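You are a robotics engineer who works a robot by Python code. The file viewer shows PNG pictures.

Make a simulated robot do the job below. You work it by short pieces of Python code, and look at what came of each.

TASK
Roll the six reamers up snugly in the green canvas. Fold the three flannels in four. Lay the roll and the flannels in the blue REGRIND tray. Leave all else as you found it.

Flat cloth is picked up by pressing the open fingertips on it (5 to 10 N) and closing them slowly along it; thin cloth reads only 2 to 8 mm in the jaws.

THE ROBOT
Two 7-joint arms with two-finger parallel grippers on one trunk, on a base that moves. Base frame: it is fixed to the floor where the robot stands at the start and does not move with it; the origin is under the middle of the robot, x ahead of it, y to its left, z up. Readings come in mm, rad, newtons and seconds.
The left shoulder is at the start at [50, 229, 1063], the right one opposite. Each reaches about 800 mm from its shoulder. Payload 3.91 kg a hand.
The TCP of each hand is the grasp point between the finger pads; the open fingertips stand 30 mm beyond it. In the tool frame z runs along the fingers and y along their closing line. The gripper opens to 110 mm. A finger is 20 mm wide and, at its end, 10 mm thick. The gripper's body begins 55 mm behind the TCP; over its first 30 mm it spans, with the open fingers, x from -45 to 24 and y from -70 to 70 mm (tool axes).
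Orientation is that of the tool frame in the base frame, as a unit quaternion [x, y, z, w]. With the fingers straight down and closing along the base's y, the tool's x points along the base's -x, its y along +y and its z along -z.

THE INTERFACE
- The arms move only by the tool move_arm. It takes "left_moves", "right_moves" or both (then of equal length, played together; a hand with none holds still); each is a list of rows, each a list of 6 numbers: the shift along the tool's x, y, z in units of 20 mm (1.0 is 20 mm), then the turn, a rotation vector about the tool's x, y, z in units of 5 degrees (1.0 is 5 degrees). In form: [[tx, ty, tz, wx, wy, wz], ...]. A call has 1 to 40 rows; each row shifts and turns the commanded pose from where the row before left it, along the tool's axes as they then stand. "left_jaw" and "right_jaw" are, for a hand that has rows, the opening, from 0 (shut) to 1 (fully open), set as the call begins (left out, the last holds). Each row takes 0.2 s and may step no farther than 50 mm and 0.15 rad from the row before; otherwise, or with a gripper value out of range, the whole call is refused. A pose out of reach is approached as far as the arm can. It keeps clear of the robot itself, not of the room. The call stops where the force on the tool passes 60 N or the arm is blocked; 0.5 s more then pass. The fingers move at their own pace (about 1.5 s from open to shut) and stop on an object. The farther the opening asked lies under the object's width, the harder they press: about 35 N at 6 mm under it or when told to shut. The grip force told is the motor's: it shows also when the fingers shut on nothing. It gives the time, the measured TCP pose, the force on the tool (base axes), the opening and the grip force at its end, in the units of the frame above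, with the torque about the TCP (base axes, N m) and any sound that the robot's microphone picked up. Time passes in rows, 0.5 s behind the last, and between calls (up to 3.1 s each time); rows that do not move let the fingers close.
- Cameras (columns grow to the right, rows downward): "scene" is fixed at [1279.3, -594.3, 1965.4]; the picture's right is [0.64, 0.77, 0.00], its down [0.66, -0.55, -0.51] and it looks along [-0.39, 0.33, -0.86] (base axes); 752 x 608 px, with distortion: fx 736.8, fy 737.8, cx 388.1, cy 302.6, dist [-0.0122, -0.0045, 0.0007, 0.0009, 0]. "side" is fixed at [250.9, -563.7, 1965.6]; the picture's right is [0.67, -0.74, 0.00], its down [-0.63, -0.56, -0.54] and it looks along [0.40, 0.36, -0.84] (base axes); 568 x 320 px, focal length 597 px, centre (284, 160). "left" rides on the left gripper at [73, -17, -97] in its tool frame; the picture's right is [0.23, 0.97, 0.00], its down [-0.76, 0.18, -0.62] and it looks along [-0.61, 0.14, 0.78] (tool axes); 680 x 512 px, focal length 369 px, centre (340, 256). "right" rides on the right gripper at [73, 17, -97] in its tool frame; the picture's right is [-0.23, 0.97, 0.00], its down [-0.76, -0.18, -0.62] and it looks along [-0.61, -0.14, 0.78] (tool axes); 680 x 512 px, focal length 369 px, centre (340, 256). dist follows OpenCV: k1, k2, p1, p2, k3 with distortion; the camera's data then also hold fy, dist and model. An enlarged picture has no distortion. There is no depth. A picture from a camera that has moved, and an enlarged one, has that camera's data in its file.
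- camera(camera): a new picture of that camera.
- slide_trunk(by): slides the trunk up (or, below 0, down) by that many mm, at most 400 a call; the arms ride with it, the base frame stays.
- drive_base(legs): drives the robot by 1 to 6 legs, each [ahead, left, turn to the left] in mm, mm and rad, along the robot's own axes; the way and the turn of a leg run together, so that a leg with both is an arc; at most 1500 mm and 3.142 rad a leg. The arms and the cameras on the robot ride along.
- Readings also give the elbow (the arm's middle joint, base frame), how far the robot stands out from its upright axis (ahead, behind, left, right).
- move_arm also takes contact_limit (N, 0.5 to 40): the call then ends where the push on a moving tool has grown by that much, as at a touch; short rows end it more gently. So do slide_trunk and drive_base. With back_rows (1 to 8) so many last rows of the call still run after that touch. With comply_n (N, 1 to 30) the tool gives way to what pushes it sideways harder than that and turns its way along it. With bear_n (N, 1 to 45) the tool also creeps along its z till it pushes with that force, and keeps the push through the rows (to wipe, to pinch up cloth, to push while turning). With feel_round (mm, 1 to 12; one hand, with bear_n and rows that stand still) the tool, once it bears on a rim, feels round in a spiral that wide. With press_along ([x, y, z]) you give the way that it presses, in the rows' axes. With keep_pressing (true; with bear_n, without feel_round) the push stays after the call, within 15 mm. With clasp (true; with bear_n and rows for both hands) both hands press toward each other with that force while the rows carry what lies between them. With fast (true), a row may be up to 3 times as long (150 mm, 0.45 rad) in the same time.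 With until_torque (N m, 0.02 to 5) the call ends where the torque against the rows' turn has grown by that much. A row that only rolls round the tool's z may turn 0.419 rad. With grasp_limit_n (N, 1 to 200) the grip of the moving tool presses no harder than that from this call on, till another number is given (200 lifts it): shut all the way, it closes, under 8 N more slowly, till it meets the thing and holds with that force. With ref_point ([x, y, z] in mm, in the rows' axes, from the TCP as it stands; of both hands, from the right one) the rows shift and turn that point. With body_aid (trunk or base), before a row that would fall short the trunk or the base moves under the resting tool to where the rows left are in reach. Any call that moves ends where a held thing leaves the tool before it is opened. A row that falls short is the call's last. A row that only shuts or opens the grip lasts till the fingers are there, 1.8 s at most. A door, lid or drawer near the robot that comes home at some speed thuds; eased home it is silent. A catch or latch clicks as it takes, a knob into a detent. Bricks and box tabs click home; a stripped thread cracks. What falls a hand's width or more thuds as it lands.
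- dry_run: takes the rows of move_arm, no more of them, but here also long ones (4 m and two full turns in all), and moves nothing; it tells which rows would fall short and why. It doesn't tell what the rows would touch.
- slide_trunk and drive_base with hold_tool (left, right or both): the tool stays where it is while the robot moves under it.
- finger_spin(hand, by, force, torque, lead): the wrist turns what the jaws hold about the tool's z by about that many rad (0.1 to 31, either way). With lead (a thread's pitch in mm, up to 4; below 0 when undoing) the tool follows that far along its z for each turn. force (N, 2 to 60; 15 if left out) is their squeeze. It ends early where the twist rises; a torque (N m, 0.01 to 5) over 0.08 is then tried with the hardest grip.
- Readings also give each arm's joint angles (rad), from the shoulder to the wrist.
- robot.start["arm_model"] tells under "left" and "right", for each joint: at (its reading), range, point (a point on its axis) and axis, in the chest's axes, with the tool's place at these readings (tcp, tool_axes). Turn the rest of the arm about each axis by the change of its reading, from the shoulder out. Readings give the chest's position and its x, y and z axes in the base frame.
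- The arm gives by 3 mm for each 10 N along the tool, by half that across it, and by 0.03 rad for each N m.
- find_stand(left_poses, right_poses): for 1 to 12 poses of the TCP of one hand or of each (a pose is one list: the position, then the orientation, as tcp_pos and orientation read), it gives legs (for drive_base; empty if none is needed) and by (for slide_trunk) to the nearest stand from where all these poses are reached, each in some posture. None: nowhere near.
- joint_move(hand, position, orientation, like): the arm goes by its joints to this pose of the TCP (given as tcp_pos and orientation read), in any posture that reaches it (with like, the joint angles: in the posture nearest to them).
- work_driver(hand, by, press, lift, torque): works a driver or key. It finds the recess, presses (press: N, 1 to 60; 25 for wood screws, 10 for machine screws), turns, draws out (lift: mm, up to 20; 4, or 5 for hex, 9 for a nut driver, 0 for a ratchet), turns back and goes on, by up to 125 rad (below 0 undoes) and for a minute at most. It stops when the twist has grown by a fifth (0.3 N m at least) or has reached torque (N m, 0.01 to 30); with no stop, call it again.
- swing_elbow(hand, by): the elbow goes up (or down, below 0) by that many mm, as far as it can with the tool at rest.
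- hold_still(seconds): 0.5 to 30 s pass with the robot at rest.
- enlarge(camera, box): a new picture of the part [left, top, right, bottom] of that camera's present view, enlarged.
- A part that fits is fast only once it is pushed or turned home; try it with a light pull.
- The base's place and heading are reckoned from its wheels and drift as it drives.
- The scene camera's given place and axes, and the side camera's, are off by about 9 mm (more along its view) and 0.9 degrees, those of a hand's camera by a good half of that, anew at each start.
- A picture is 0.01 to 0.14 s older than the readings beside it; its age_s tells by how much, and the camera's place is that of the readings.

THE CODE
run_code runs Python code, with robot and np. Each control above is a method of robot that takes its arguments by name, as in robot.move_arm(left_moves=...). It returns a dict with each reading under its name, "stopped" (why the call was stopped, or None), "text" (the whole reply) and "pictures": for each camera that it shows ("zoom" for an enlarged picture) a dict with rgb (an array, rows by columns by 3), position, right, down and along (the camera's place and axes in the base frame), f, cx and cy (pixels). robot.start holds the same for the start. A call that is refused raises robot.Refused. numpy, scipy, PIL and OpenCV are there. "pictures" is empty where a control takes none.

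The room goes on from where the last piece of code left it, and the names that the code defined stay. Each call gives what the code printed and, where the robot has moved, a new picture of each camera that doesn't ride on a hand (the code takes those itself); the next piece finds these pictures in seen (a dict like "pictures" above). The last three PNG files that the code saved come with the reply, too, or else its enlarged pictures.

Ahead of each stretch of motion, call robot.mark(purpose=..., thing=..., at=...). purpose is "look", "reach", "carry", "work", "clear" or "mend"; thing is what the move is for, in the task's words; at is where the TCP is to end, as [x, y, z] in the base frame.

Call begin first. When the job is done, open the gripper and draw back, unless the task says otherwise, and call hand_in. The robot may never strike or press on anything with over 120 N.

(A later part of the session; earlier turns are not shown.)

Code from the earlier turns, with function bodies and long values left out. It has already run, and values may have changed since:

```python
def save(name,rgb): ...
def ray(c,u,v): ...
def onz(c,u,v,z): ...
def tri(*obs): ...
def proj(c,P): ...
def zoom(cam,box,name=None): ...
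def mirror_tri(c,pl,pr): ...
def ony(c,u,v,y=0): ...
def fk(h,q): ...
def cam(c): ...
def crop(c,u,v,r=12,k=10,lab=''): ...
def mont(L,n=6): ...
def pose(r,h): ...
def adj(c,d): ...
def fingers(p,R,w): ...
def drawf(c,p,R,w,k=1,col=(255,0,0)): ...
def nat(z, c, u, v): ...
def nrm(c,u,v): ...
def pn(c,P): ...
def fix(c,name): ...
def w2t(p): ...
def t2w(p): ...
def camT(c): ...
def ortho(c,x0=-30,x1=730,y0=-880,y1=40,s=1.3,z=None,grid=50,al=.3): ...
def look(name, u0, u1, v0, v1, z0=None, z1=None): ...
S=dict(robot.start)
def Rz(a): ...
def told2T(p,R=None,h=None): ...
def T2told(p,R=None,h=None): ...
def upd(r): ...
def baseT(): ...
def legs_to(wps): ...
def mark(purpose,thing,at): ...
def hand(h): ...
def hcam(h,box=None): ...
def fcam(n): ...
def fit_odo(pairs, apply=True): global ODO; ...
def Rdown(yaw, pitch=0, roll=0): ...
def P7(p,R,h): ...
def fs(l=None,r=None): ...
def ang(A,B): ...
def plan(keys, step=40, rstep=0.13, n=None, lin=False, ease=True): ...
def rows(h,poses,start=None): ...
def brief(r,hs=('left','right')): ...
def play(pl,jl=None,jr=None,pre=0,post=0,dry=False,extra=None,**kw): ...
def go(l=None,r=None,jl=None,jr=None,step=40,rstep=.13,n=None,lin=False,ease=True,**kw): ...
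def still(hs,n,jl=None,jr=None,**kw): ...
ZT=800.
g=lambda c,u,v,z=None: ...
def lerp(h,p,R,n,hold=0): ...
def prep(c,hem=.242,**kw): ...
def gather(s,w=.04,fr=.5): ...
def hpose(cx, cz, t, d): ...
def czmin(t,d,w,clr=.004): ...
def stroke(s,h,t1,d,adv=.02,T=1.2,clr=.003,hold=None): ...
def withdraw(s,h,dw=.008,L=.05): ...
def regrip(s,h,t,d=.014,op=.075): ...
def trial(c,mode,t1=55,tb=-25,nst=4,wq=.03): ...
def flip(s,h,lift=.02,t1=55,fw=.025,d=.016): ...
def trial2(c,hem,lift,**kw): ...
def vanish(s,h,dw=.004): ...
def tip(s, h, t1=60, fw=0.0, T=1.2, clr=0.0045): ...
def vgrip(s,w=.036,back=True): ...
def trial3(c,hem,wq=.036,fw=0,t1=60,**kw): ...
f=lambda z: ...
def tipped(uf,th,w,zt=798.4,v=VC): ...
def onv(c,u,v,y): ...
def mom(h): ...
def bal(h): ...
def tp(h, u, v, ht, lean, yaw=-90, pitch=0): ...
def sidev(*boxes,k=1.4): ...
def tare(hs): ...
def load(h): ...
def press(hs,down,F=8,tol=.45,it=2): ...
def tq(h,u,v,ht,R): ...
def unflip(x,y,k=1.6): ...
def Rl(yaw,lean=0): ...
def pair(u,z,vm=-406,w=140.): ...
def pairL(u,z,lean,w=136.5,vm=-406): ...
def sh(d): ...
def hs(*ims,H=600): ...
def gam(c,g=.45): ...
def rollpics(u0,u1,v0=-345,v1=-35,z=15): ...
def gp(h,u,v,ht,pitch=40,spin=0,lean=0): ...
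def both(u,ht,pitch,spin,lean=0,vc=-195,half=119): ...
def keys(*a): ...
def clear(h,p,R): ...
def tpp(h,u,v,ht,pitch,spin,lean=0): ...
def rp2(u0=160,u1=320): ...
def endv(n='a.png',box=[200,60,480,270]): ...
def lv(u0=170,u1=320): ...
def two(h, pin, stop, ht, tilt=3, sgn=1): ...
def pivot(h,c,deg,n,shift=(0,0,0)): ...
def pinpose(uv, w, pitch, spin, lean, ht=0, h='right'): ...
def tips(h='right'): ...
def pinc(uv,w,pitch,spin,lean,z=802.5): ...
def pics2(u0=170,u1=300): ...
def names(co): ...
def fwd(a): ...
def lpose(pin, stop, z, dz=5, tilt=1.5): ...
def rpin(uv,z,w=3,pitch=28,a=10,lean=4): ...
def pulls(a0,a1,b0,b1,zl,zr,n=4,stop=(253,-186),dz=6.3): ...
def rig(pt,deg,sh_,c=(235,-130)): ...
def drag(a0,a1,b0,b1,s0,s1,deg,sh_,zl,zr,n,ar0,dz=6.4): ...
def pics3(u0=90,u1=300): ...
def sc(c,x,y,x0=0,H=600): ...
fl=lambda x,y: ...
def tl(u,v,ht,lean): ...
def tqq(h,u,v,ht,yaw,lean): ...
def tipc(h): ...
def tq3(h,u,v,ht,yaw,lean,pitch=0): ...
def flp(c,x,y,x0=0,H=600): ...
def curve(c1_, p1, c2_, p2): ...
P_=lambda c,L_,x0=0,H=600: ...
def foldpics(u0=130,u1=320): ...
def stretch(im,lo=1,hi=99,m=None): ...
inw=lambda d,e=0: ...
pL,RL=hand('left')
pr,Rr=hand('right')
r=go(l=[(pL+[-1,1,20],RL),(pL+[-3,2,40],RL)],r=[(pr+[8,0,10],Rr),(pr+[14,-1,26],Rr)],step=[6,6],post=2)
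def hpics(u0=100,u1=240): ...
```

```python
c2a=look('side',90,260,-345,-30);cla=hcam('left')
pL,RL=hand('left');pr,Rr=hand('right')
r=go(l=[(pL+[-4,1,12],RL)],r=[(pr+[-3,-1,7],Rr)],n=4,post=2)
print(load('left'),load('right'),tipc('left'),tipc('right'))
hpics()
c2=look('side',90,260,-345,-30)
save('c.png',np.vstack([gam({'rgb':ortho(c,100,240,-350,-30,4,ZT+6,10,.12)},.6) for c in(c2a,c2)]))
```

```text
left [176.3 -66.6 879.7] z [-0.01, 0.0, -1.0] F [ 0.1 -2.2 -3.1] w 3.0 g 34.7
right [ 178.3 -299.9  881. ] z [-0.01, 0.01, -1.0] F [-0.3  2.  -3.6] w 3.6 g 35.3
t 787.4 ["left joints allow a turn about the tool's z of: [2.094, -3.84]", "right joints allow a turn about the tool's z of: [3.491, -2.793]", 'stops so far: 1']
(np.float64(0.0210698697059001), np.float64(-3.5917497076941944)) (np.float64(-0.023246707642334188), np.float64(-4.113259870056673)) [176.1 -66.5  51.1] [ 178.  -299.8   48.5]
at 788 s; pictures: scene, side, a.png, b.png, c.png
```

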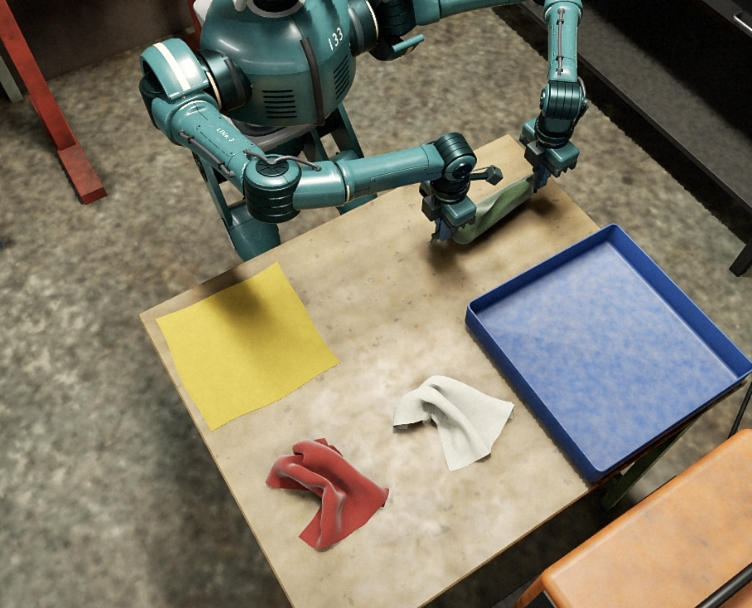

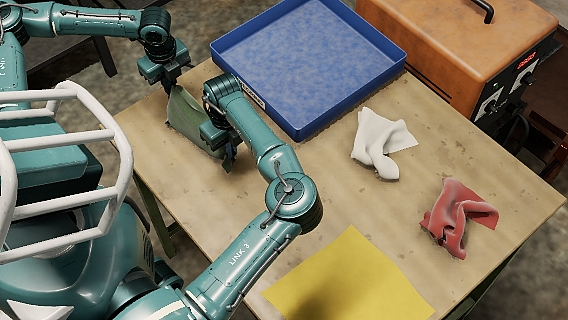

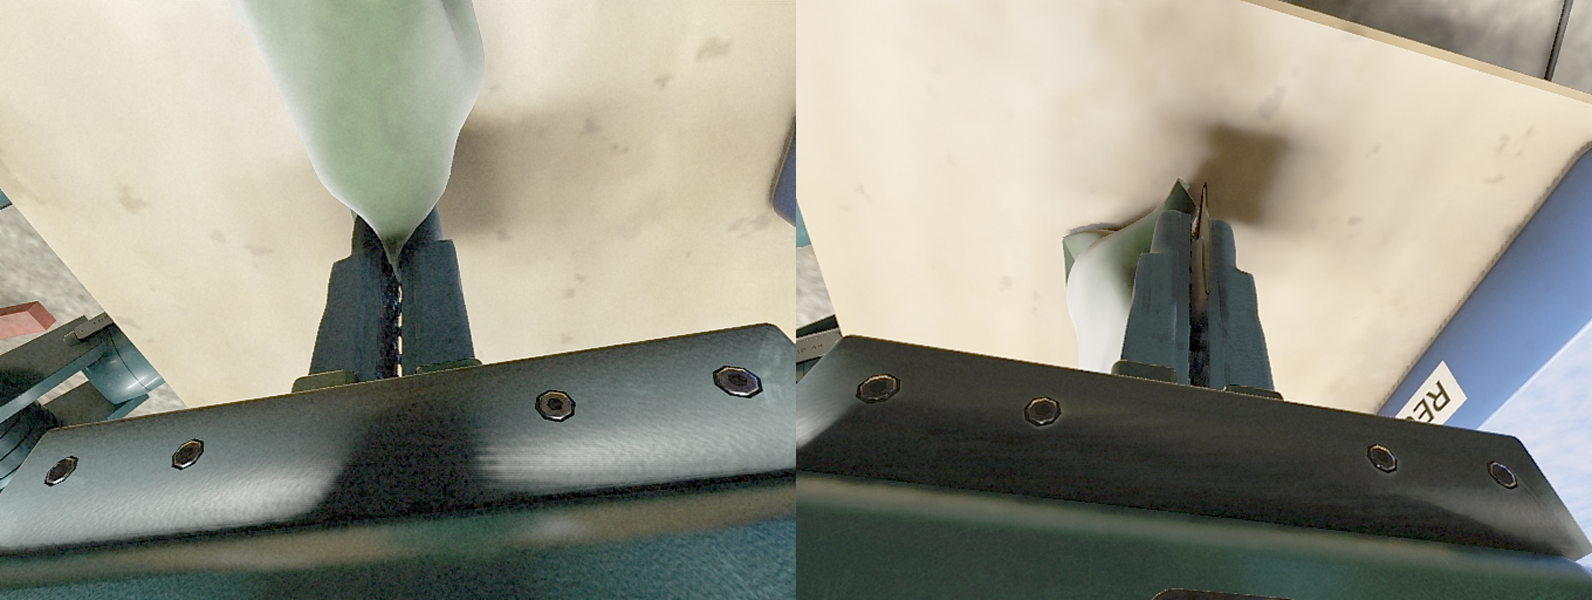

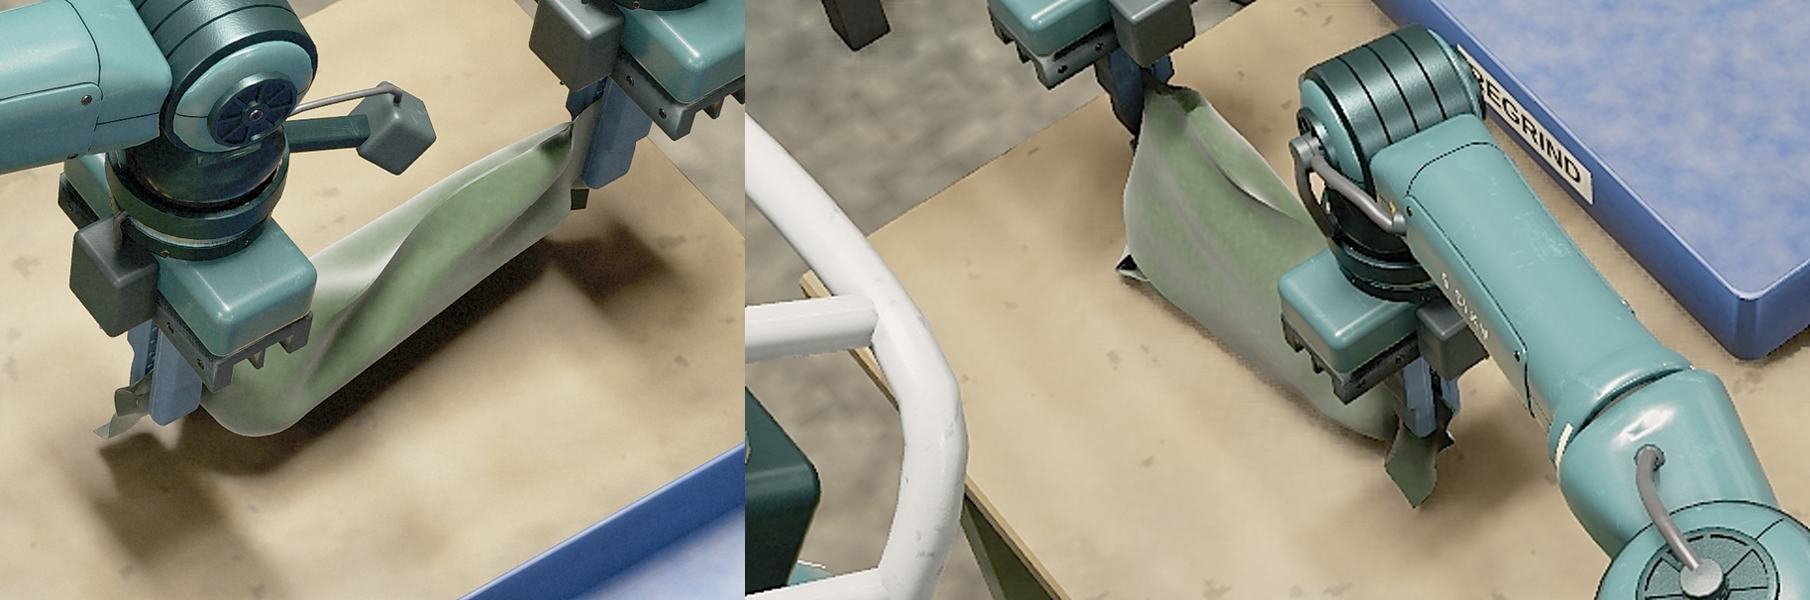

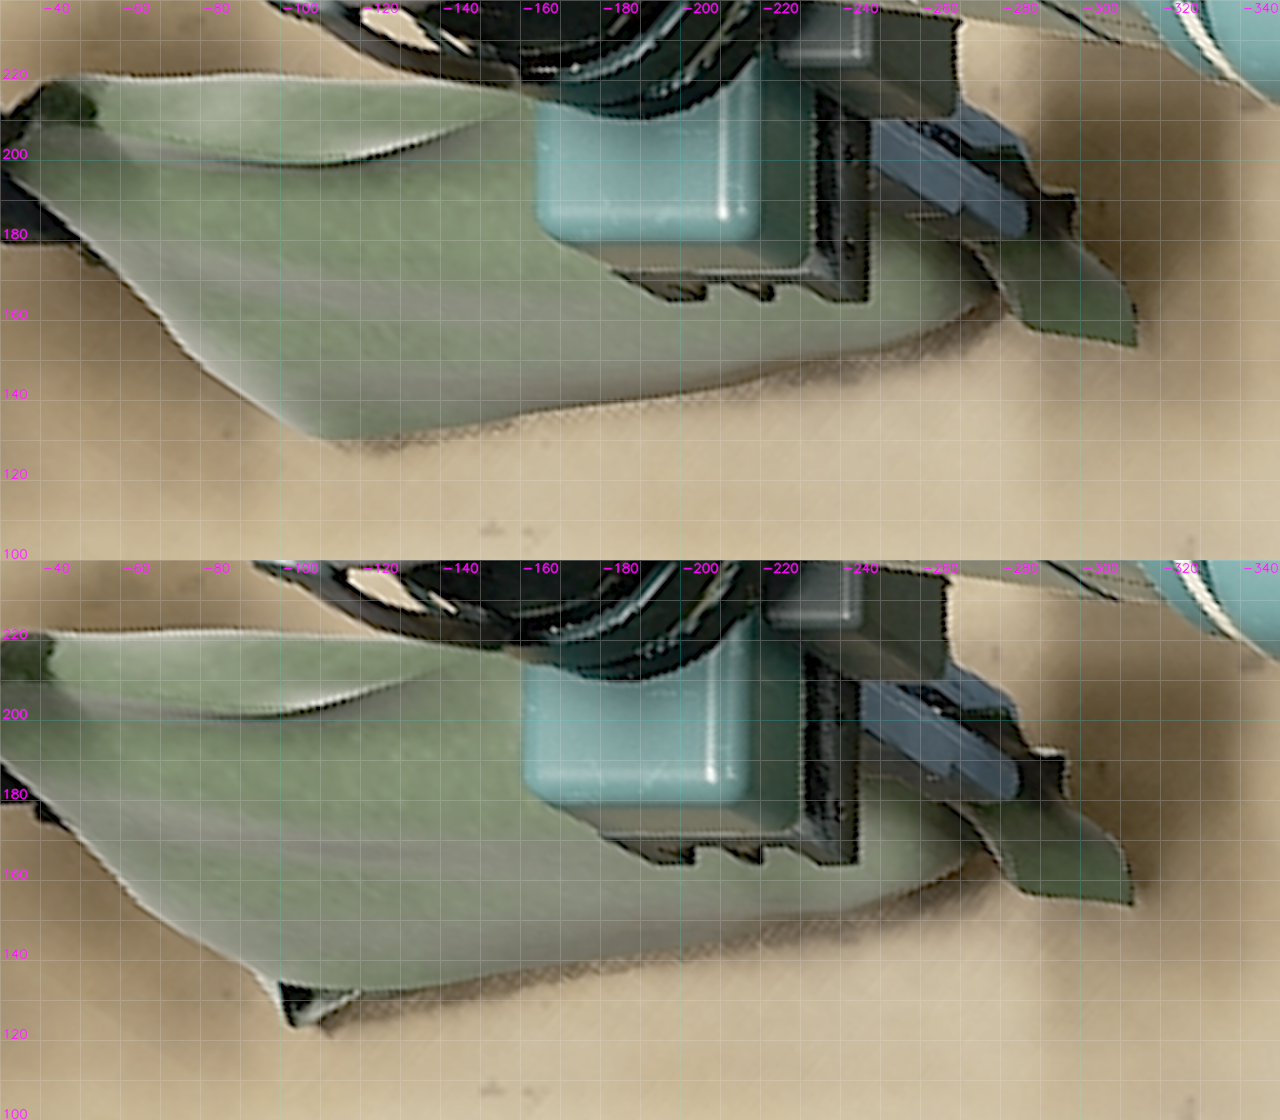

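```python
cl2=hcam('left',[200,140,380,300]);cd2=look('side',115,175,-150,-70,ZT,ZT+30)
save('a.png',hs(gam(cl2,.4),gam(cd2,.45),H=600))
```

```text
at 788 s; pictures: a.png
```

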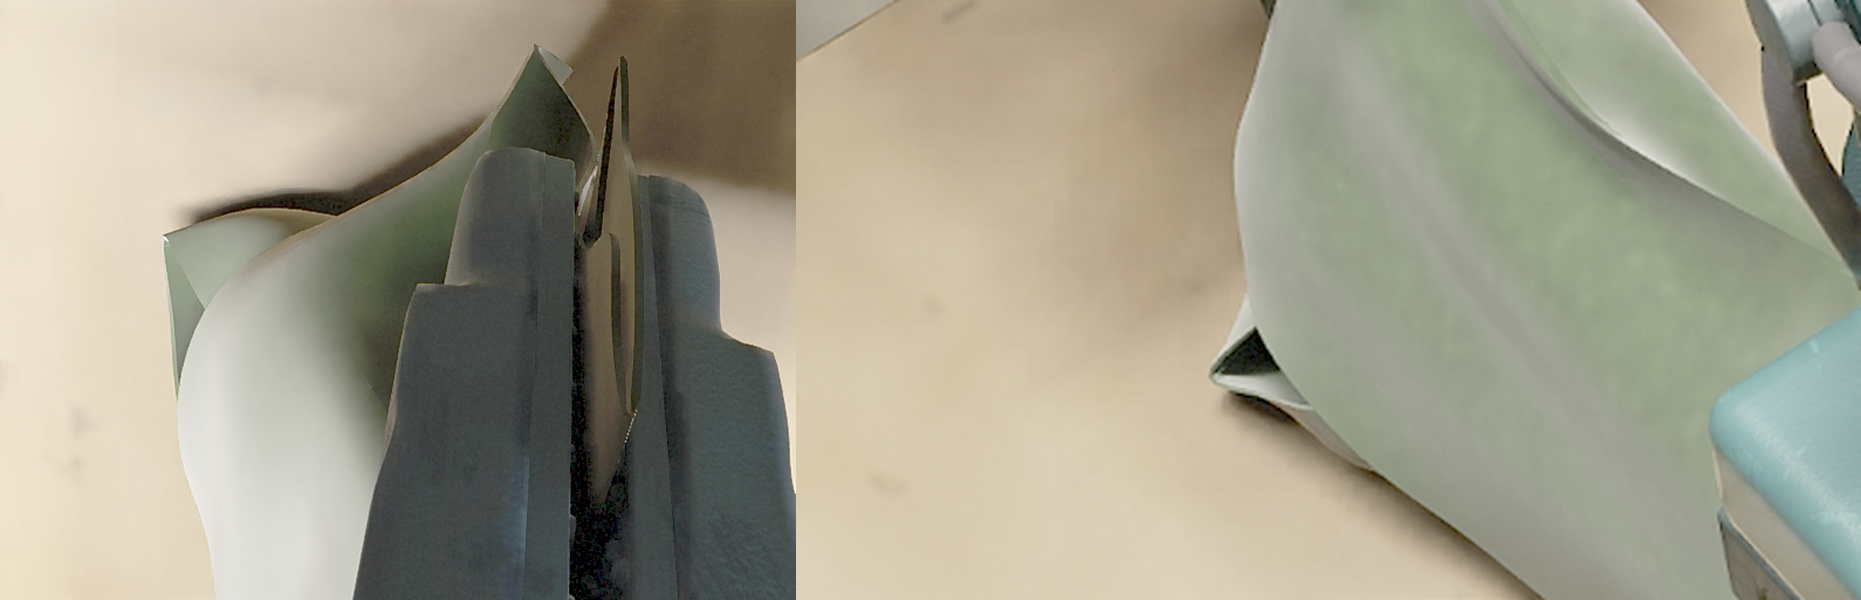

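```python
Lc=lambda x,y:sc(cl2,x,y,0,600);Sd=lambda x,y:sc(cd2,x,y,796,600)
T_=tri(Lc(165,237),Sd(1212,375));print('tip',T_)
def cv(l,s): curve(cl2,[Lc(*p)[1:] for p in l],cd2,[Sd(*p)[1:] for p in s])
print('upper edge');cv([(180,262),(195,287),(206,304)],[(1212,375),(1232,348),(1255,327)])
print('lower edge');cv([(168,280),(172,330),(177,385)],[(1212,376),(1250,392),(1285,402),(1312,408)])
print('fold');cv([(200,222),(240,211),(280,209)],[(1212,372),(1228,335),(1248,297)])
print('tail edge');cv([(340,212),(280,240),(230,275),(200,320),(183,370),(178,420)],[(1270,0),(1245,90),(1235,170),(1243,260),(1262,340),(1310,410),(1370,468)])
cl3=hcam('left',[215,180,295,270]);cd3=look('side',118,140,-125,-92,ZT,ZT+15)
save('a.png',hs(gam(cl3,.6),gam(cd3,.45),H=600))
```

```text
tip (array([ 122.6, -103.5,  806.8]), [0.5, 0.5])
upper edge
(array([ 125.1, -104.8,  810.1]), [0.0, 0.0])
(array([ 128.1, -106. ,  813.8]), [0.0, 0.0])
(array([ 130.1, -107. ,  815.9]), [0.0, 0.0])
lower edge
(array([ 123.5, -108.6,  809.6]), [0.0, 0.0])
(array([ 125. , -115.3,  812.2]), [0.0, 0.0])
(array([ 126.9, -122.3,  815.6]), [0.0, 0.0])
fold
(array([ 126.6, -100.4,  805.8]), [0.0, 0.0])
(array([132.1, -96.9, 806.4]), [0.0, 0.0])
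(array([137.1, -94.7, 807.1]), [0.6, 0.6])
tail edge
(array([147.4, -81.6, 827. ]), [0.0, 0.0])
(array([139.8, -91.3, 820.7]), [0.0, 0.0])
(array([ 132.4, -105.3,  810.3]), [0.2, 0.2])
(array([ 130.2, -109.6,  816.5]), [0.6, 0.6])
(array([ 129. , -114. ,  822.5]), [0.1, 0.1])
(array([ 131.8, -109.4,  838.7]), [0.0, 0.0])
at 788 s; pictures: a.png
```

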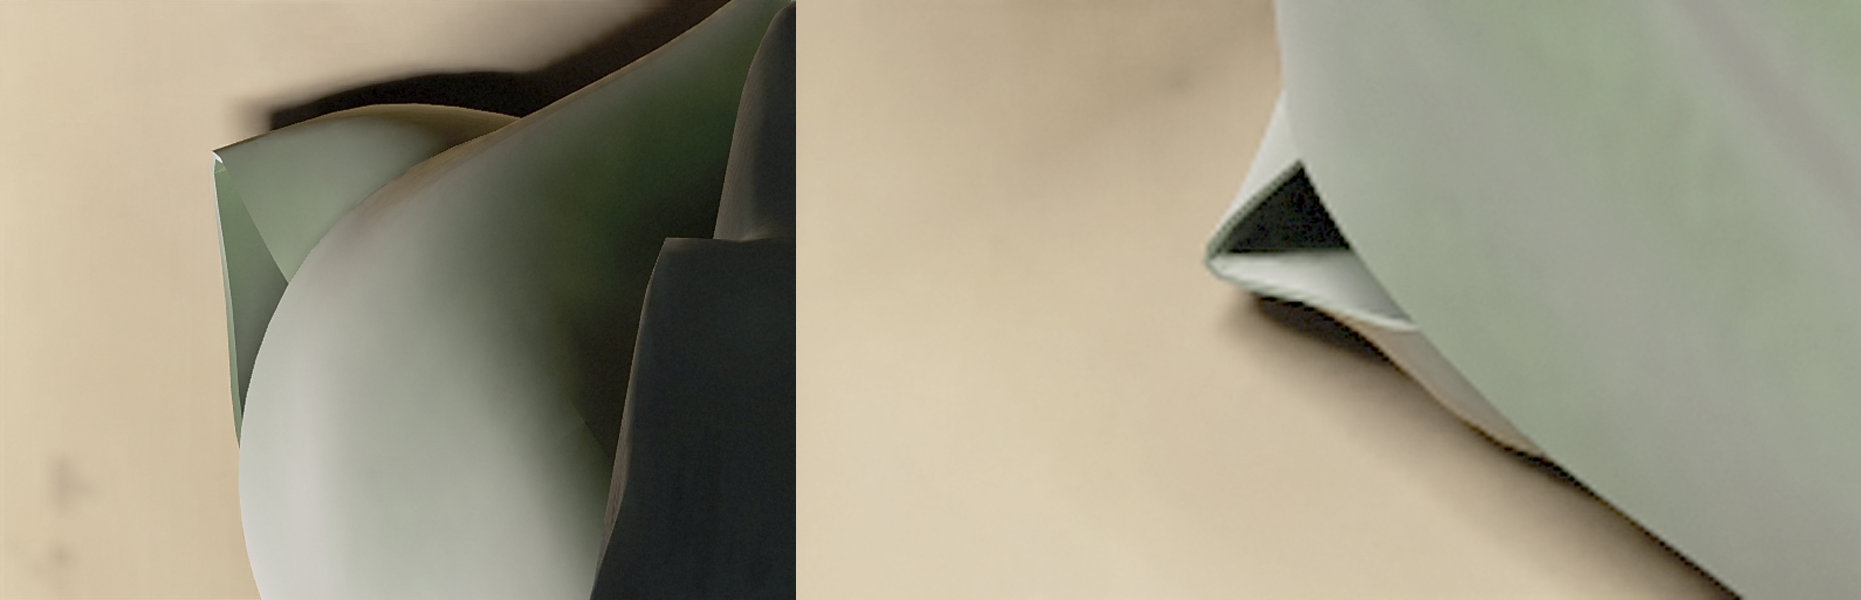

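```python
mark('mend','roll',(168,-66,ZT+38))
pL,RL=hand('left');pr,Rr=hand('right')
r=go(l=[(pL+[-6,0,-18],RL),(pL+[-8,0,-43],RL)],r=[(pr+[-1,0,-14],Rr),(pr+[-2,0,-33],Rr)],step=[8,8])
print(load('left'),load('right'),tipc('left'),tipc('right'))
r=still(['left'],3,jl=40)
pL,RL=hand('left')
r=go(l=[(pL+[0,10,14],RL),tpp('left',166,-42,58,0,0)],step=[10,14],post=1)
cl=hcam('left')
save('a.png',hs(gam(hcam('right'),.5),gam(cl,.4)))
save('b.png',hs(gam(look('scene',90,230,-330,-30,ZT,ZT+50),.6),gam(look('side',90,230,-330,-30,ZT,ZT+50),.6)))
```

```text
left [168.5 -66.4 837.6] z [-0.01, 0.0, -1.0] F [ 0.8 -0.3  0.9] w 3.0 g 35.1
right [ 175.7 -299.6  849.1] z [-0.01, 0.01, -1.0] F [0.1 0.3 0.1] w 3.6 g 34.6
t 789.2 ["left joints allow a turn about the tool's z of: [2.094, -3.84]", "right joints allow a turn about the tool's z of: [3.142, -2.793]", 'stops so far: 1']
(np.float64(-0.026735033957197347), np.float64(0.40904746015349175)) (np.float64(-0.03309723774835541), np.float64(-0.400719762035069)) [168.2 -66.3   9. ] [ 175.3 -299.4   16.6]
left [167.5 -65.9 836.6] z [-0.01, 0.0, -1.0] F [0.6 0.4 0.6] w 39.9 g 0.0
t 790.5 ["left joints allow a turn about the tool's z of: [2.094, -3.84]", 'stops so far: 1']
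left [166.7 -42.2 886.9] z [-0.01, -0.0, -1.0] F [0.3 0.1 0.2] w 39.9 g 0.1
t 792.4 ["left joints allow a turn about the tool's z of: [1.92, -3.84]", 'stops so far: 1']
at 794 s; pictures: scene, side, a.png, b.png
```

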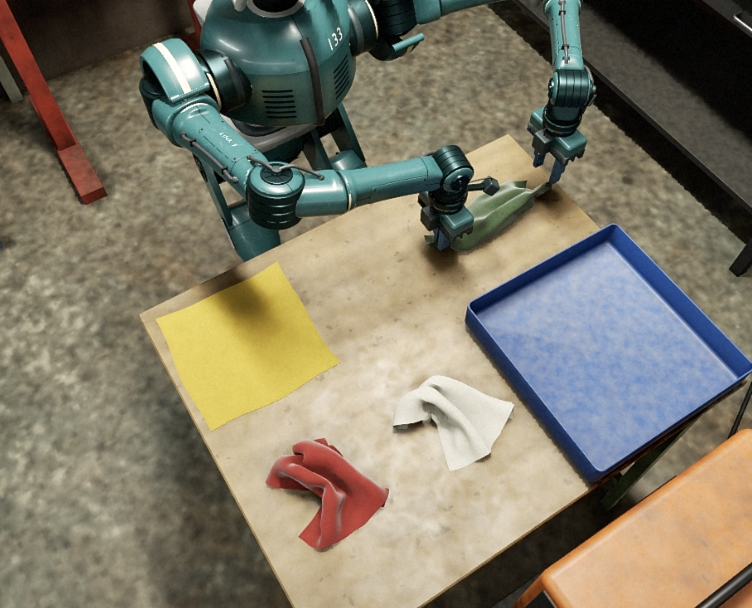

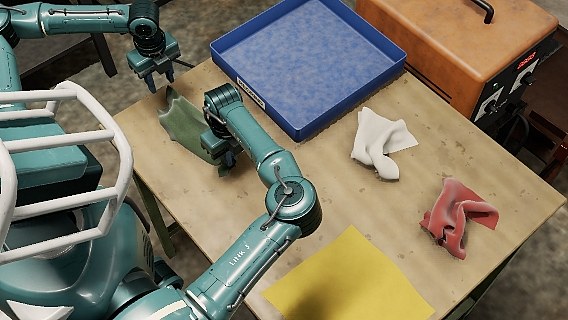

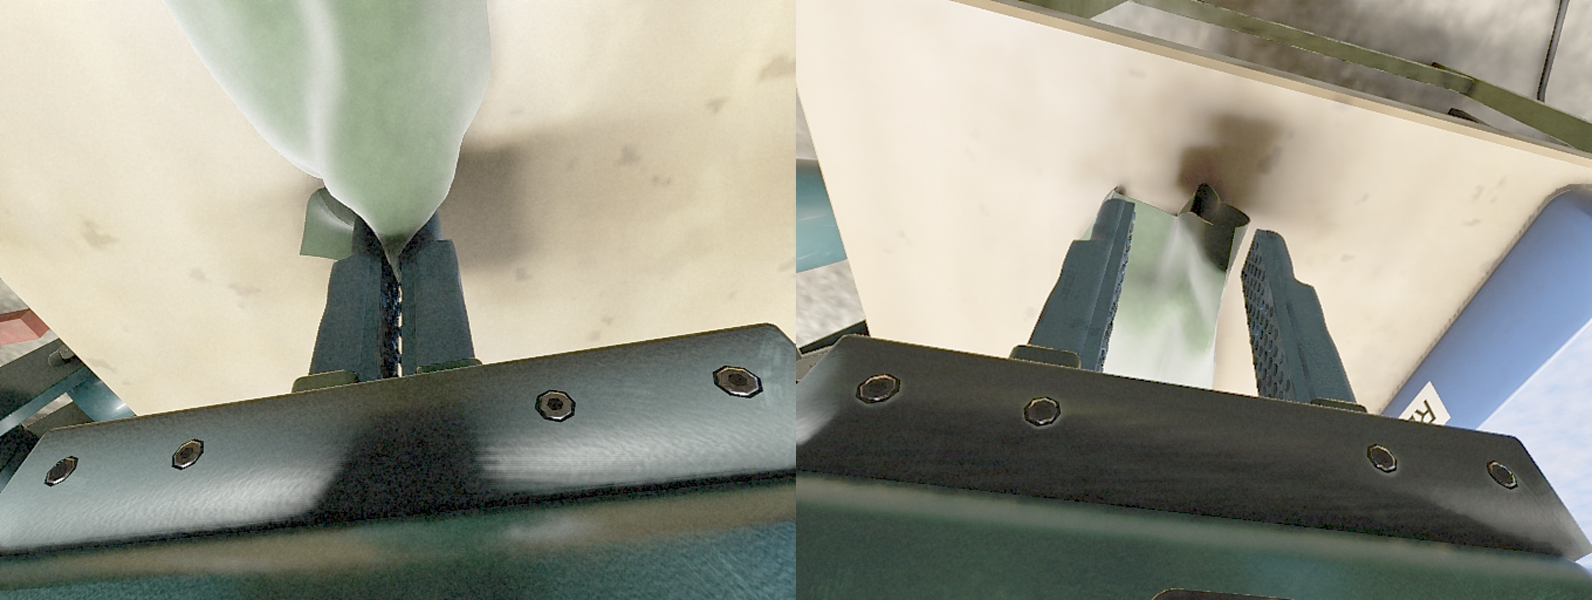

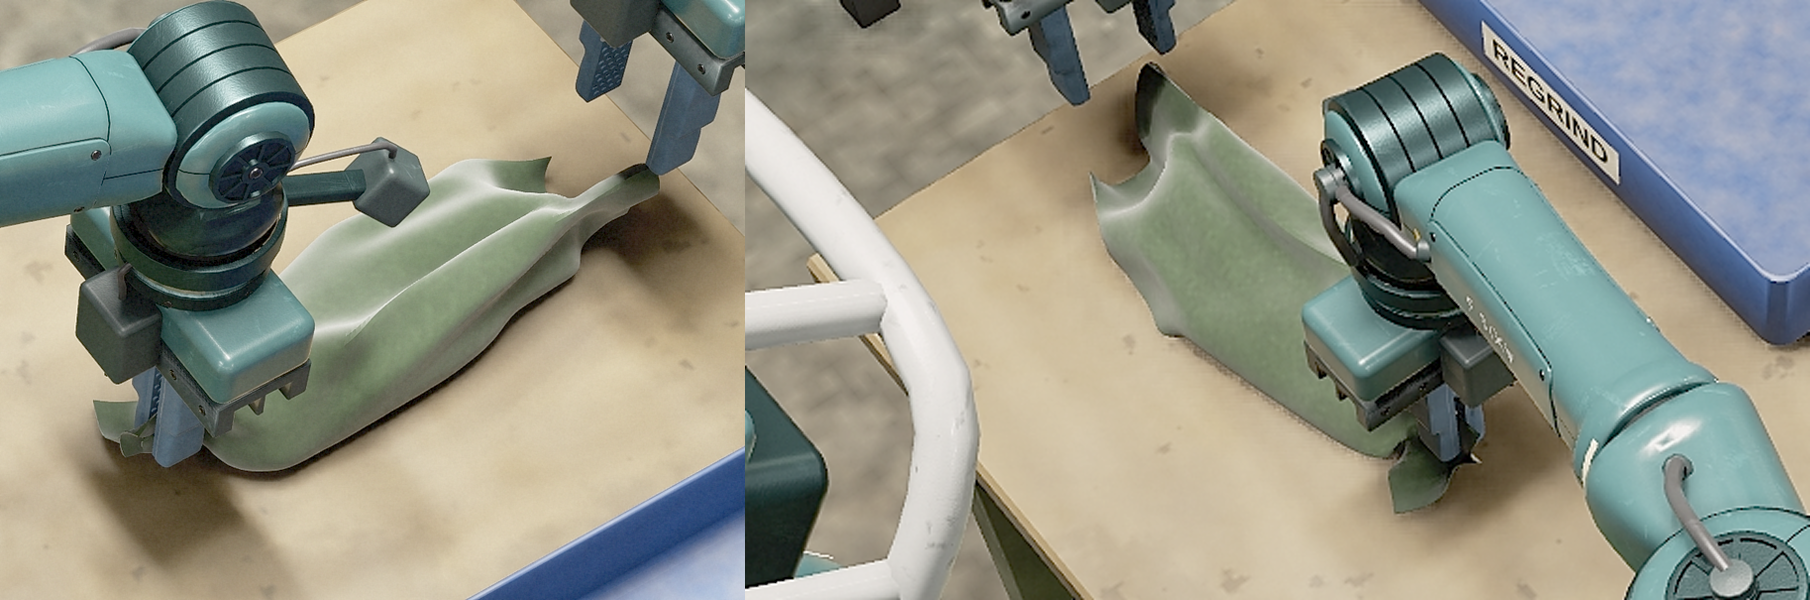

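```python
cl2=hcam('left',[220,130,420,280]);cd2=look('side',105,200,-130,-30,ZT,ZT+40);cs2=look('scene',105,200,-130,-30,ZT,ZT+40)
save('a.png',hs(gam(cl2,.4),gam(cd2,.45),H=600));save('b.png',hs(gam(cs2,.45),H=600))
```

```text
at 798 s; pictures: a.png, b.png
```

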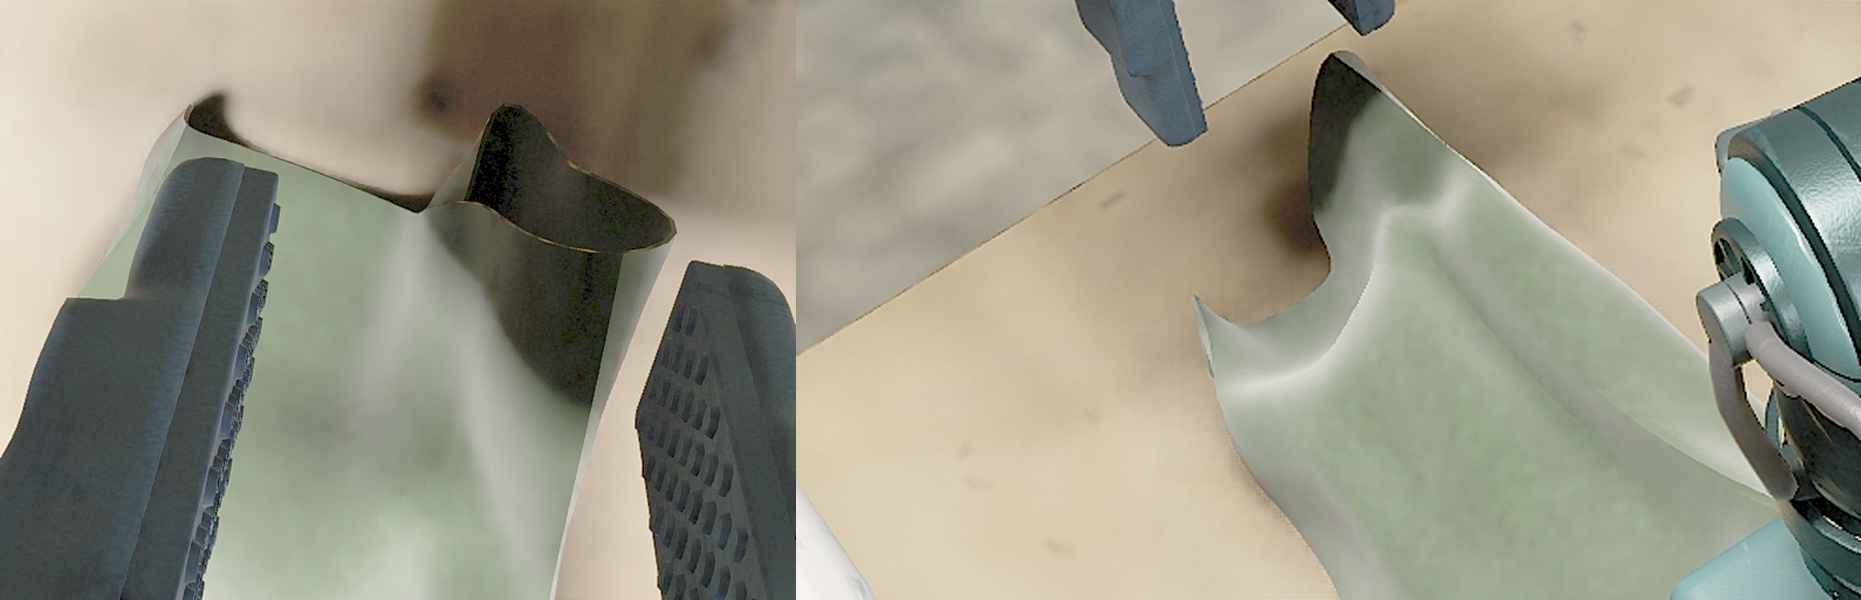

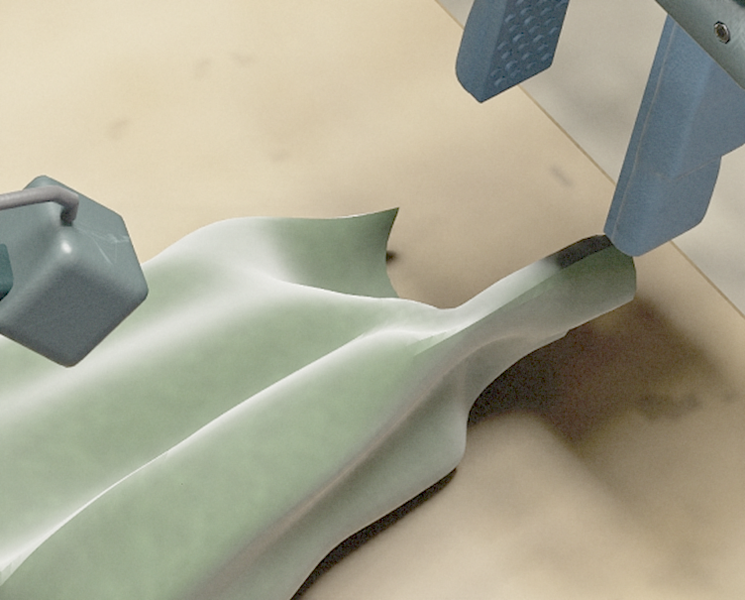

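```python
Lc=lambda x,y:sc(cl2,x,y,0,600);Sd=lambda x,y:sc(cd2,x,y,796,600);Sc=lambda x,y:sc(cs2,x,y,0,600)
print('corner',tri(Lc(190,103),Sd(1196,294),Sc(398,207)),tri(Lc(190,103),Sd(1196,294)))
print('side edge');cv([(186,120),(215,136),(280,160),(350,187),(418,211),(460,202),(520,232),(600,252)],[(1196,294),(1215,315),(1245,323),(1290,305),(1328,275),(1315,220),(1310,150),(1315,85),(1332,52)])
print('end edge');cv([(170,125),(145,170),(120,230),(90,280)],[(1196,294),(1202,340),(1215,385),(1228,440),(1250,480),(1300,535)])
```

```text
corner (array([130. , -50.9, 810.4]), [1.5, 1.9, 2.1]) (array([131. , -49.9, 809.9]), [1.2, 1.2])
side edge
(array([130.7, -51.3, 811.7]), [0.9, 0.9])
(array([133.1, -54.9, 806.3]), [0.0, 0.0])
(array([141.6, -58.8, 801.5]), [0.0, 0.0])
(array([151.6, -60.4, 801.9]), [0.1, 0.1])
(array([160.8, -59.3, 806.8]), [0.0, 0.0])
(array([165.1, -51.4, 817.5]), [0.1, 0.1])
(array([171.2, -46. , 832.6]), [0.0, 0.0])
(array([178.8, -41.2, 842.7]), [0.0, 0.0])
end edge
(array([125.4, -62.4, 790.4]), [0.0, 0.0])
(array([122.9, -68.5, 793.5]), [0.0, 0.0])
(array([122. , -71.8, 805.6]), [0.0, 0.0])
(array([118.7, -79.7, 807. ]), [0.0, 0.0])
at 798 s; pictures: none, as the robot has not moved
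```

```python
mark('mend','green canvas',(130,-56,ZT+30))
r=go(l=[tpp('left',134,-52,34,0,0),tpp('left',130,-57,14,0,0),tpp('left',130,-57,3,0,0)],jl=28,step=[18,12,6])
press(['left'],4,F=4,it=0)
r=upd(robot.move_arm(left_moves=[[0]*6]*5,left_jaw=0,bear_n=4));brief(r,['left'])
if S['left_gripper_width']>.7:
    tare(['left'])
    r=go(l=[tpp('left',132,-56,25,0,0),tpp('left',150,-52,70,0,0),tpp('left',190,-52,110,0,0)],step=[10,16,16],post=1)
    print(load('left'))
save('a.png',hs(gam(hcam('right'),.5),gam(hcam('left'),.4)))
save('b.png',hs(gam(look('scene',90,250,-330,-30,ZT,ZT+90),.6),gam(look('side',90,250,-330,-30,ZT,ZT+90),.55)))
```

```text
left [129.9 -57.4 831.2] z [0.01, 0.0, -1.0] F [0.3 0.2 0.7] w 27.9 g 0.0
t 800.4 ["left joints allow a turn about the tool's z of: [2.094, -3.84]", 'stops so far: 1']
left [129.9 -57.5 828. ] z [0.01, 0.0, -1.0] F [0.  0.7 3.2] w 27.9 g 0.0
t 801.7 ["left joints allow a turn about the tool's z of: [2.094, -3.84]", 'stops so far: 1']
left balance -0.25 N 2.5 corr 0
left [130.1 -57.5 828.2] z [0.01, 0.0, -1.0] F [0.8 0.1 2.9] w 2.1 g 35.1
t 803.5 ["left joints allow a turn about the tool's z of: [2.094, -3.84]", 'stops so far: 1']
left [189.9 -52.  936.5] z [-0.01, -0.0, -1.0] F [-0.1 -0.4  0.1] w 2.1 g 35.1
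t 806.4 ["left joints allow a turn about the tool's z of: [1.92, -4.014]", 'stops so far: 1']
(np.float64(-0.041467266236437685), np.float64(-2.7923338094593624))
at 807 s; pictures: scene, side, a.png, b.png
```

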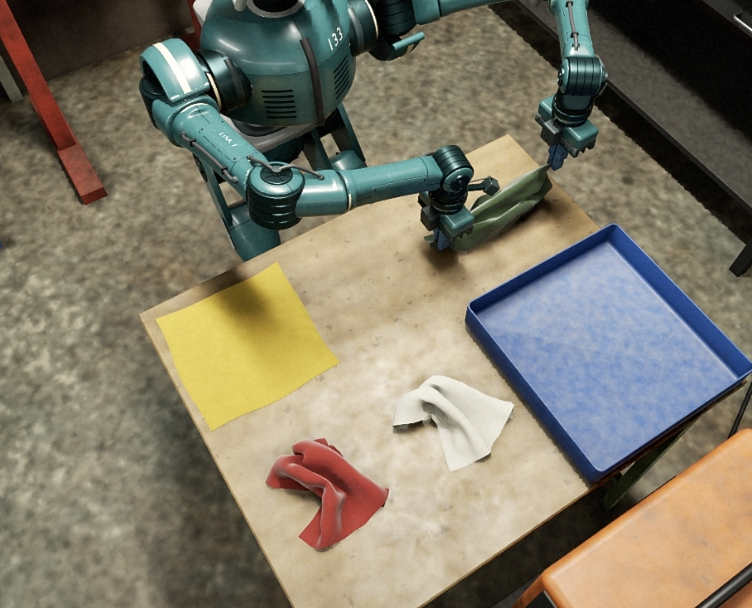

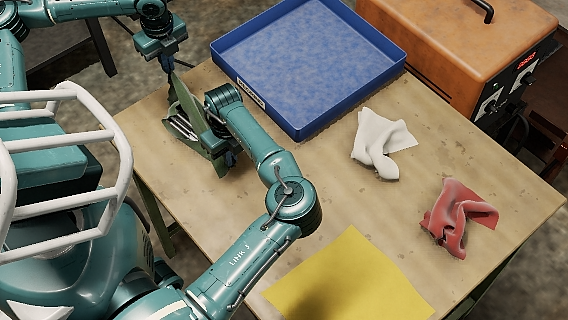

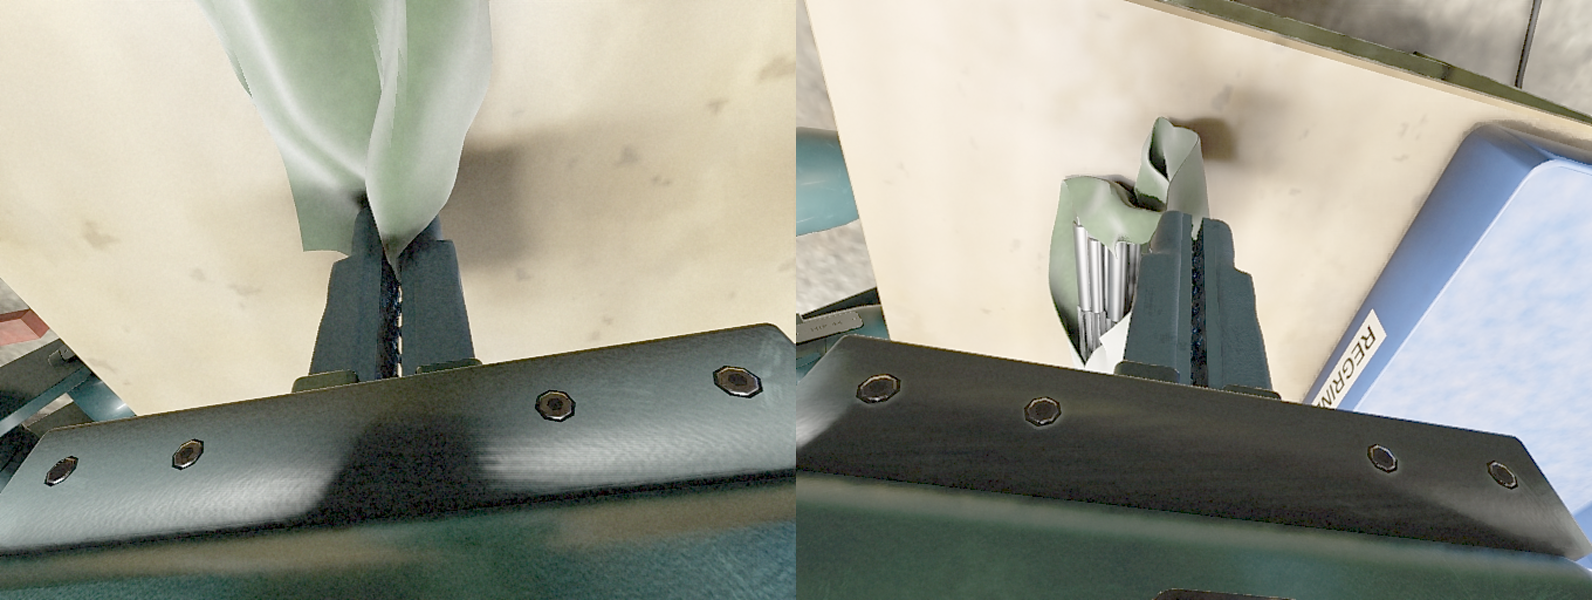

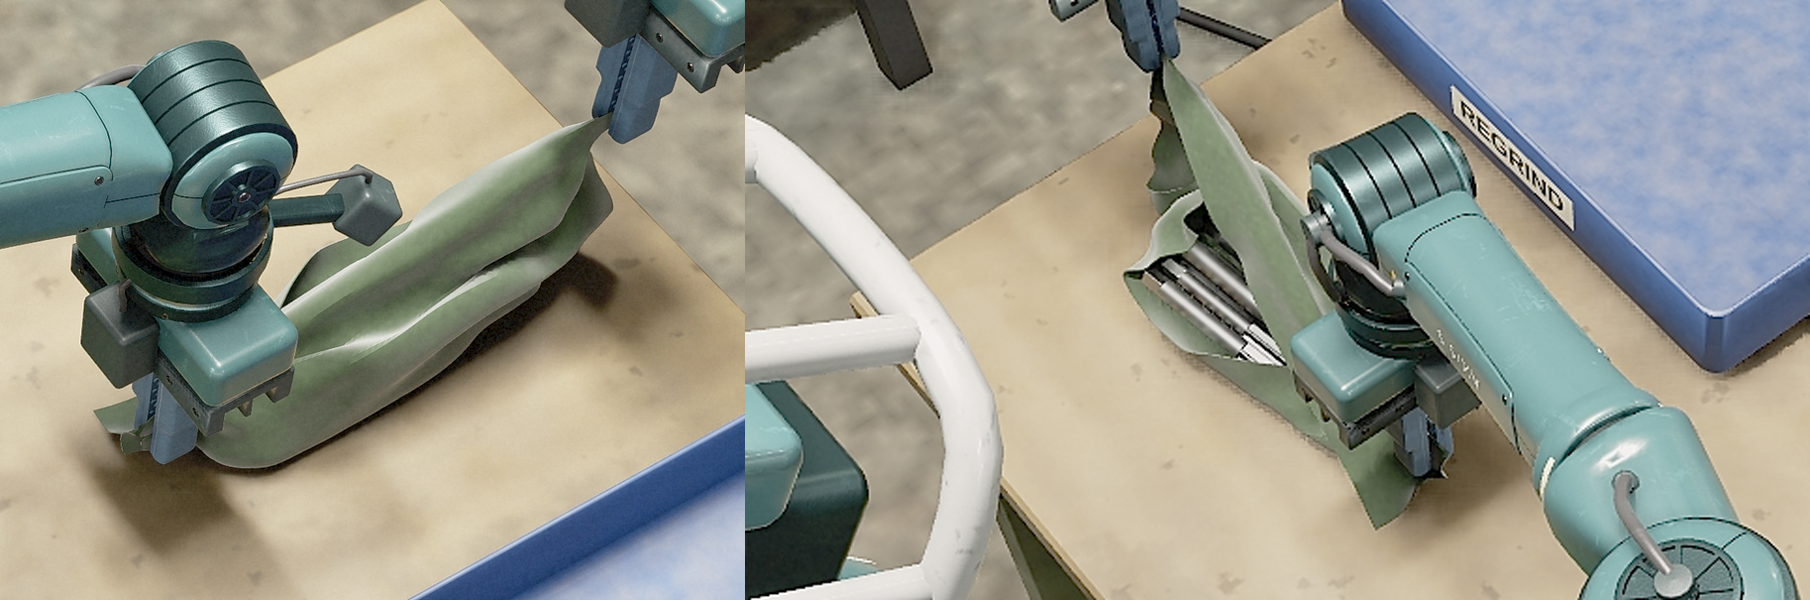

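```python
cl2=hcam('left',[190,85,390,325]);cd2=look('side',105,200,-230,-60,ZT,ZT+40)
save('a.png',hs(gam(cl2,.5),gam(cd2,.5),H=620))
cl=hcam('left')
save('b.png',gam({'rgb':ortho(cl2,95,215,-260,-20,5,ZT+8,10,.12)},.55))
cd3=look('side',115,185,-135,-70,ZT,ZT+35);cl3=hcam('left',[205,125,335,225])
save('c.png',hs(gam(cl3,.5),gam(cd3,.45),H=600))
```

```text
at 807 s; pictures: a.png, b.png, c.png
```

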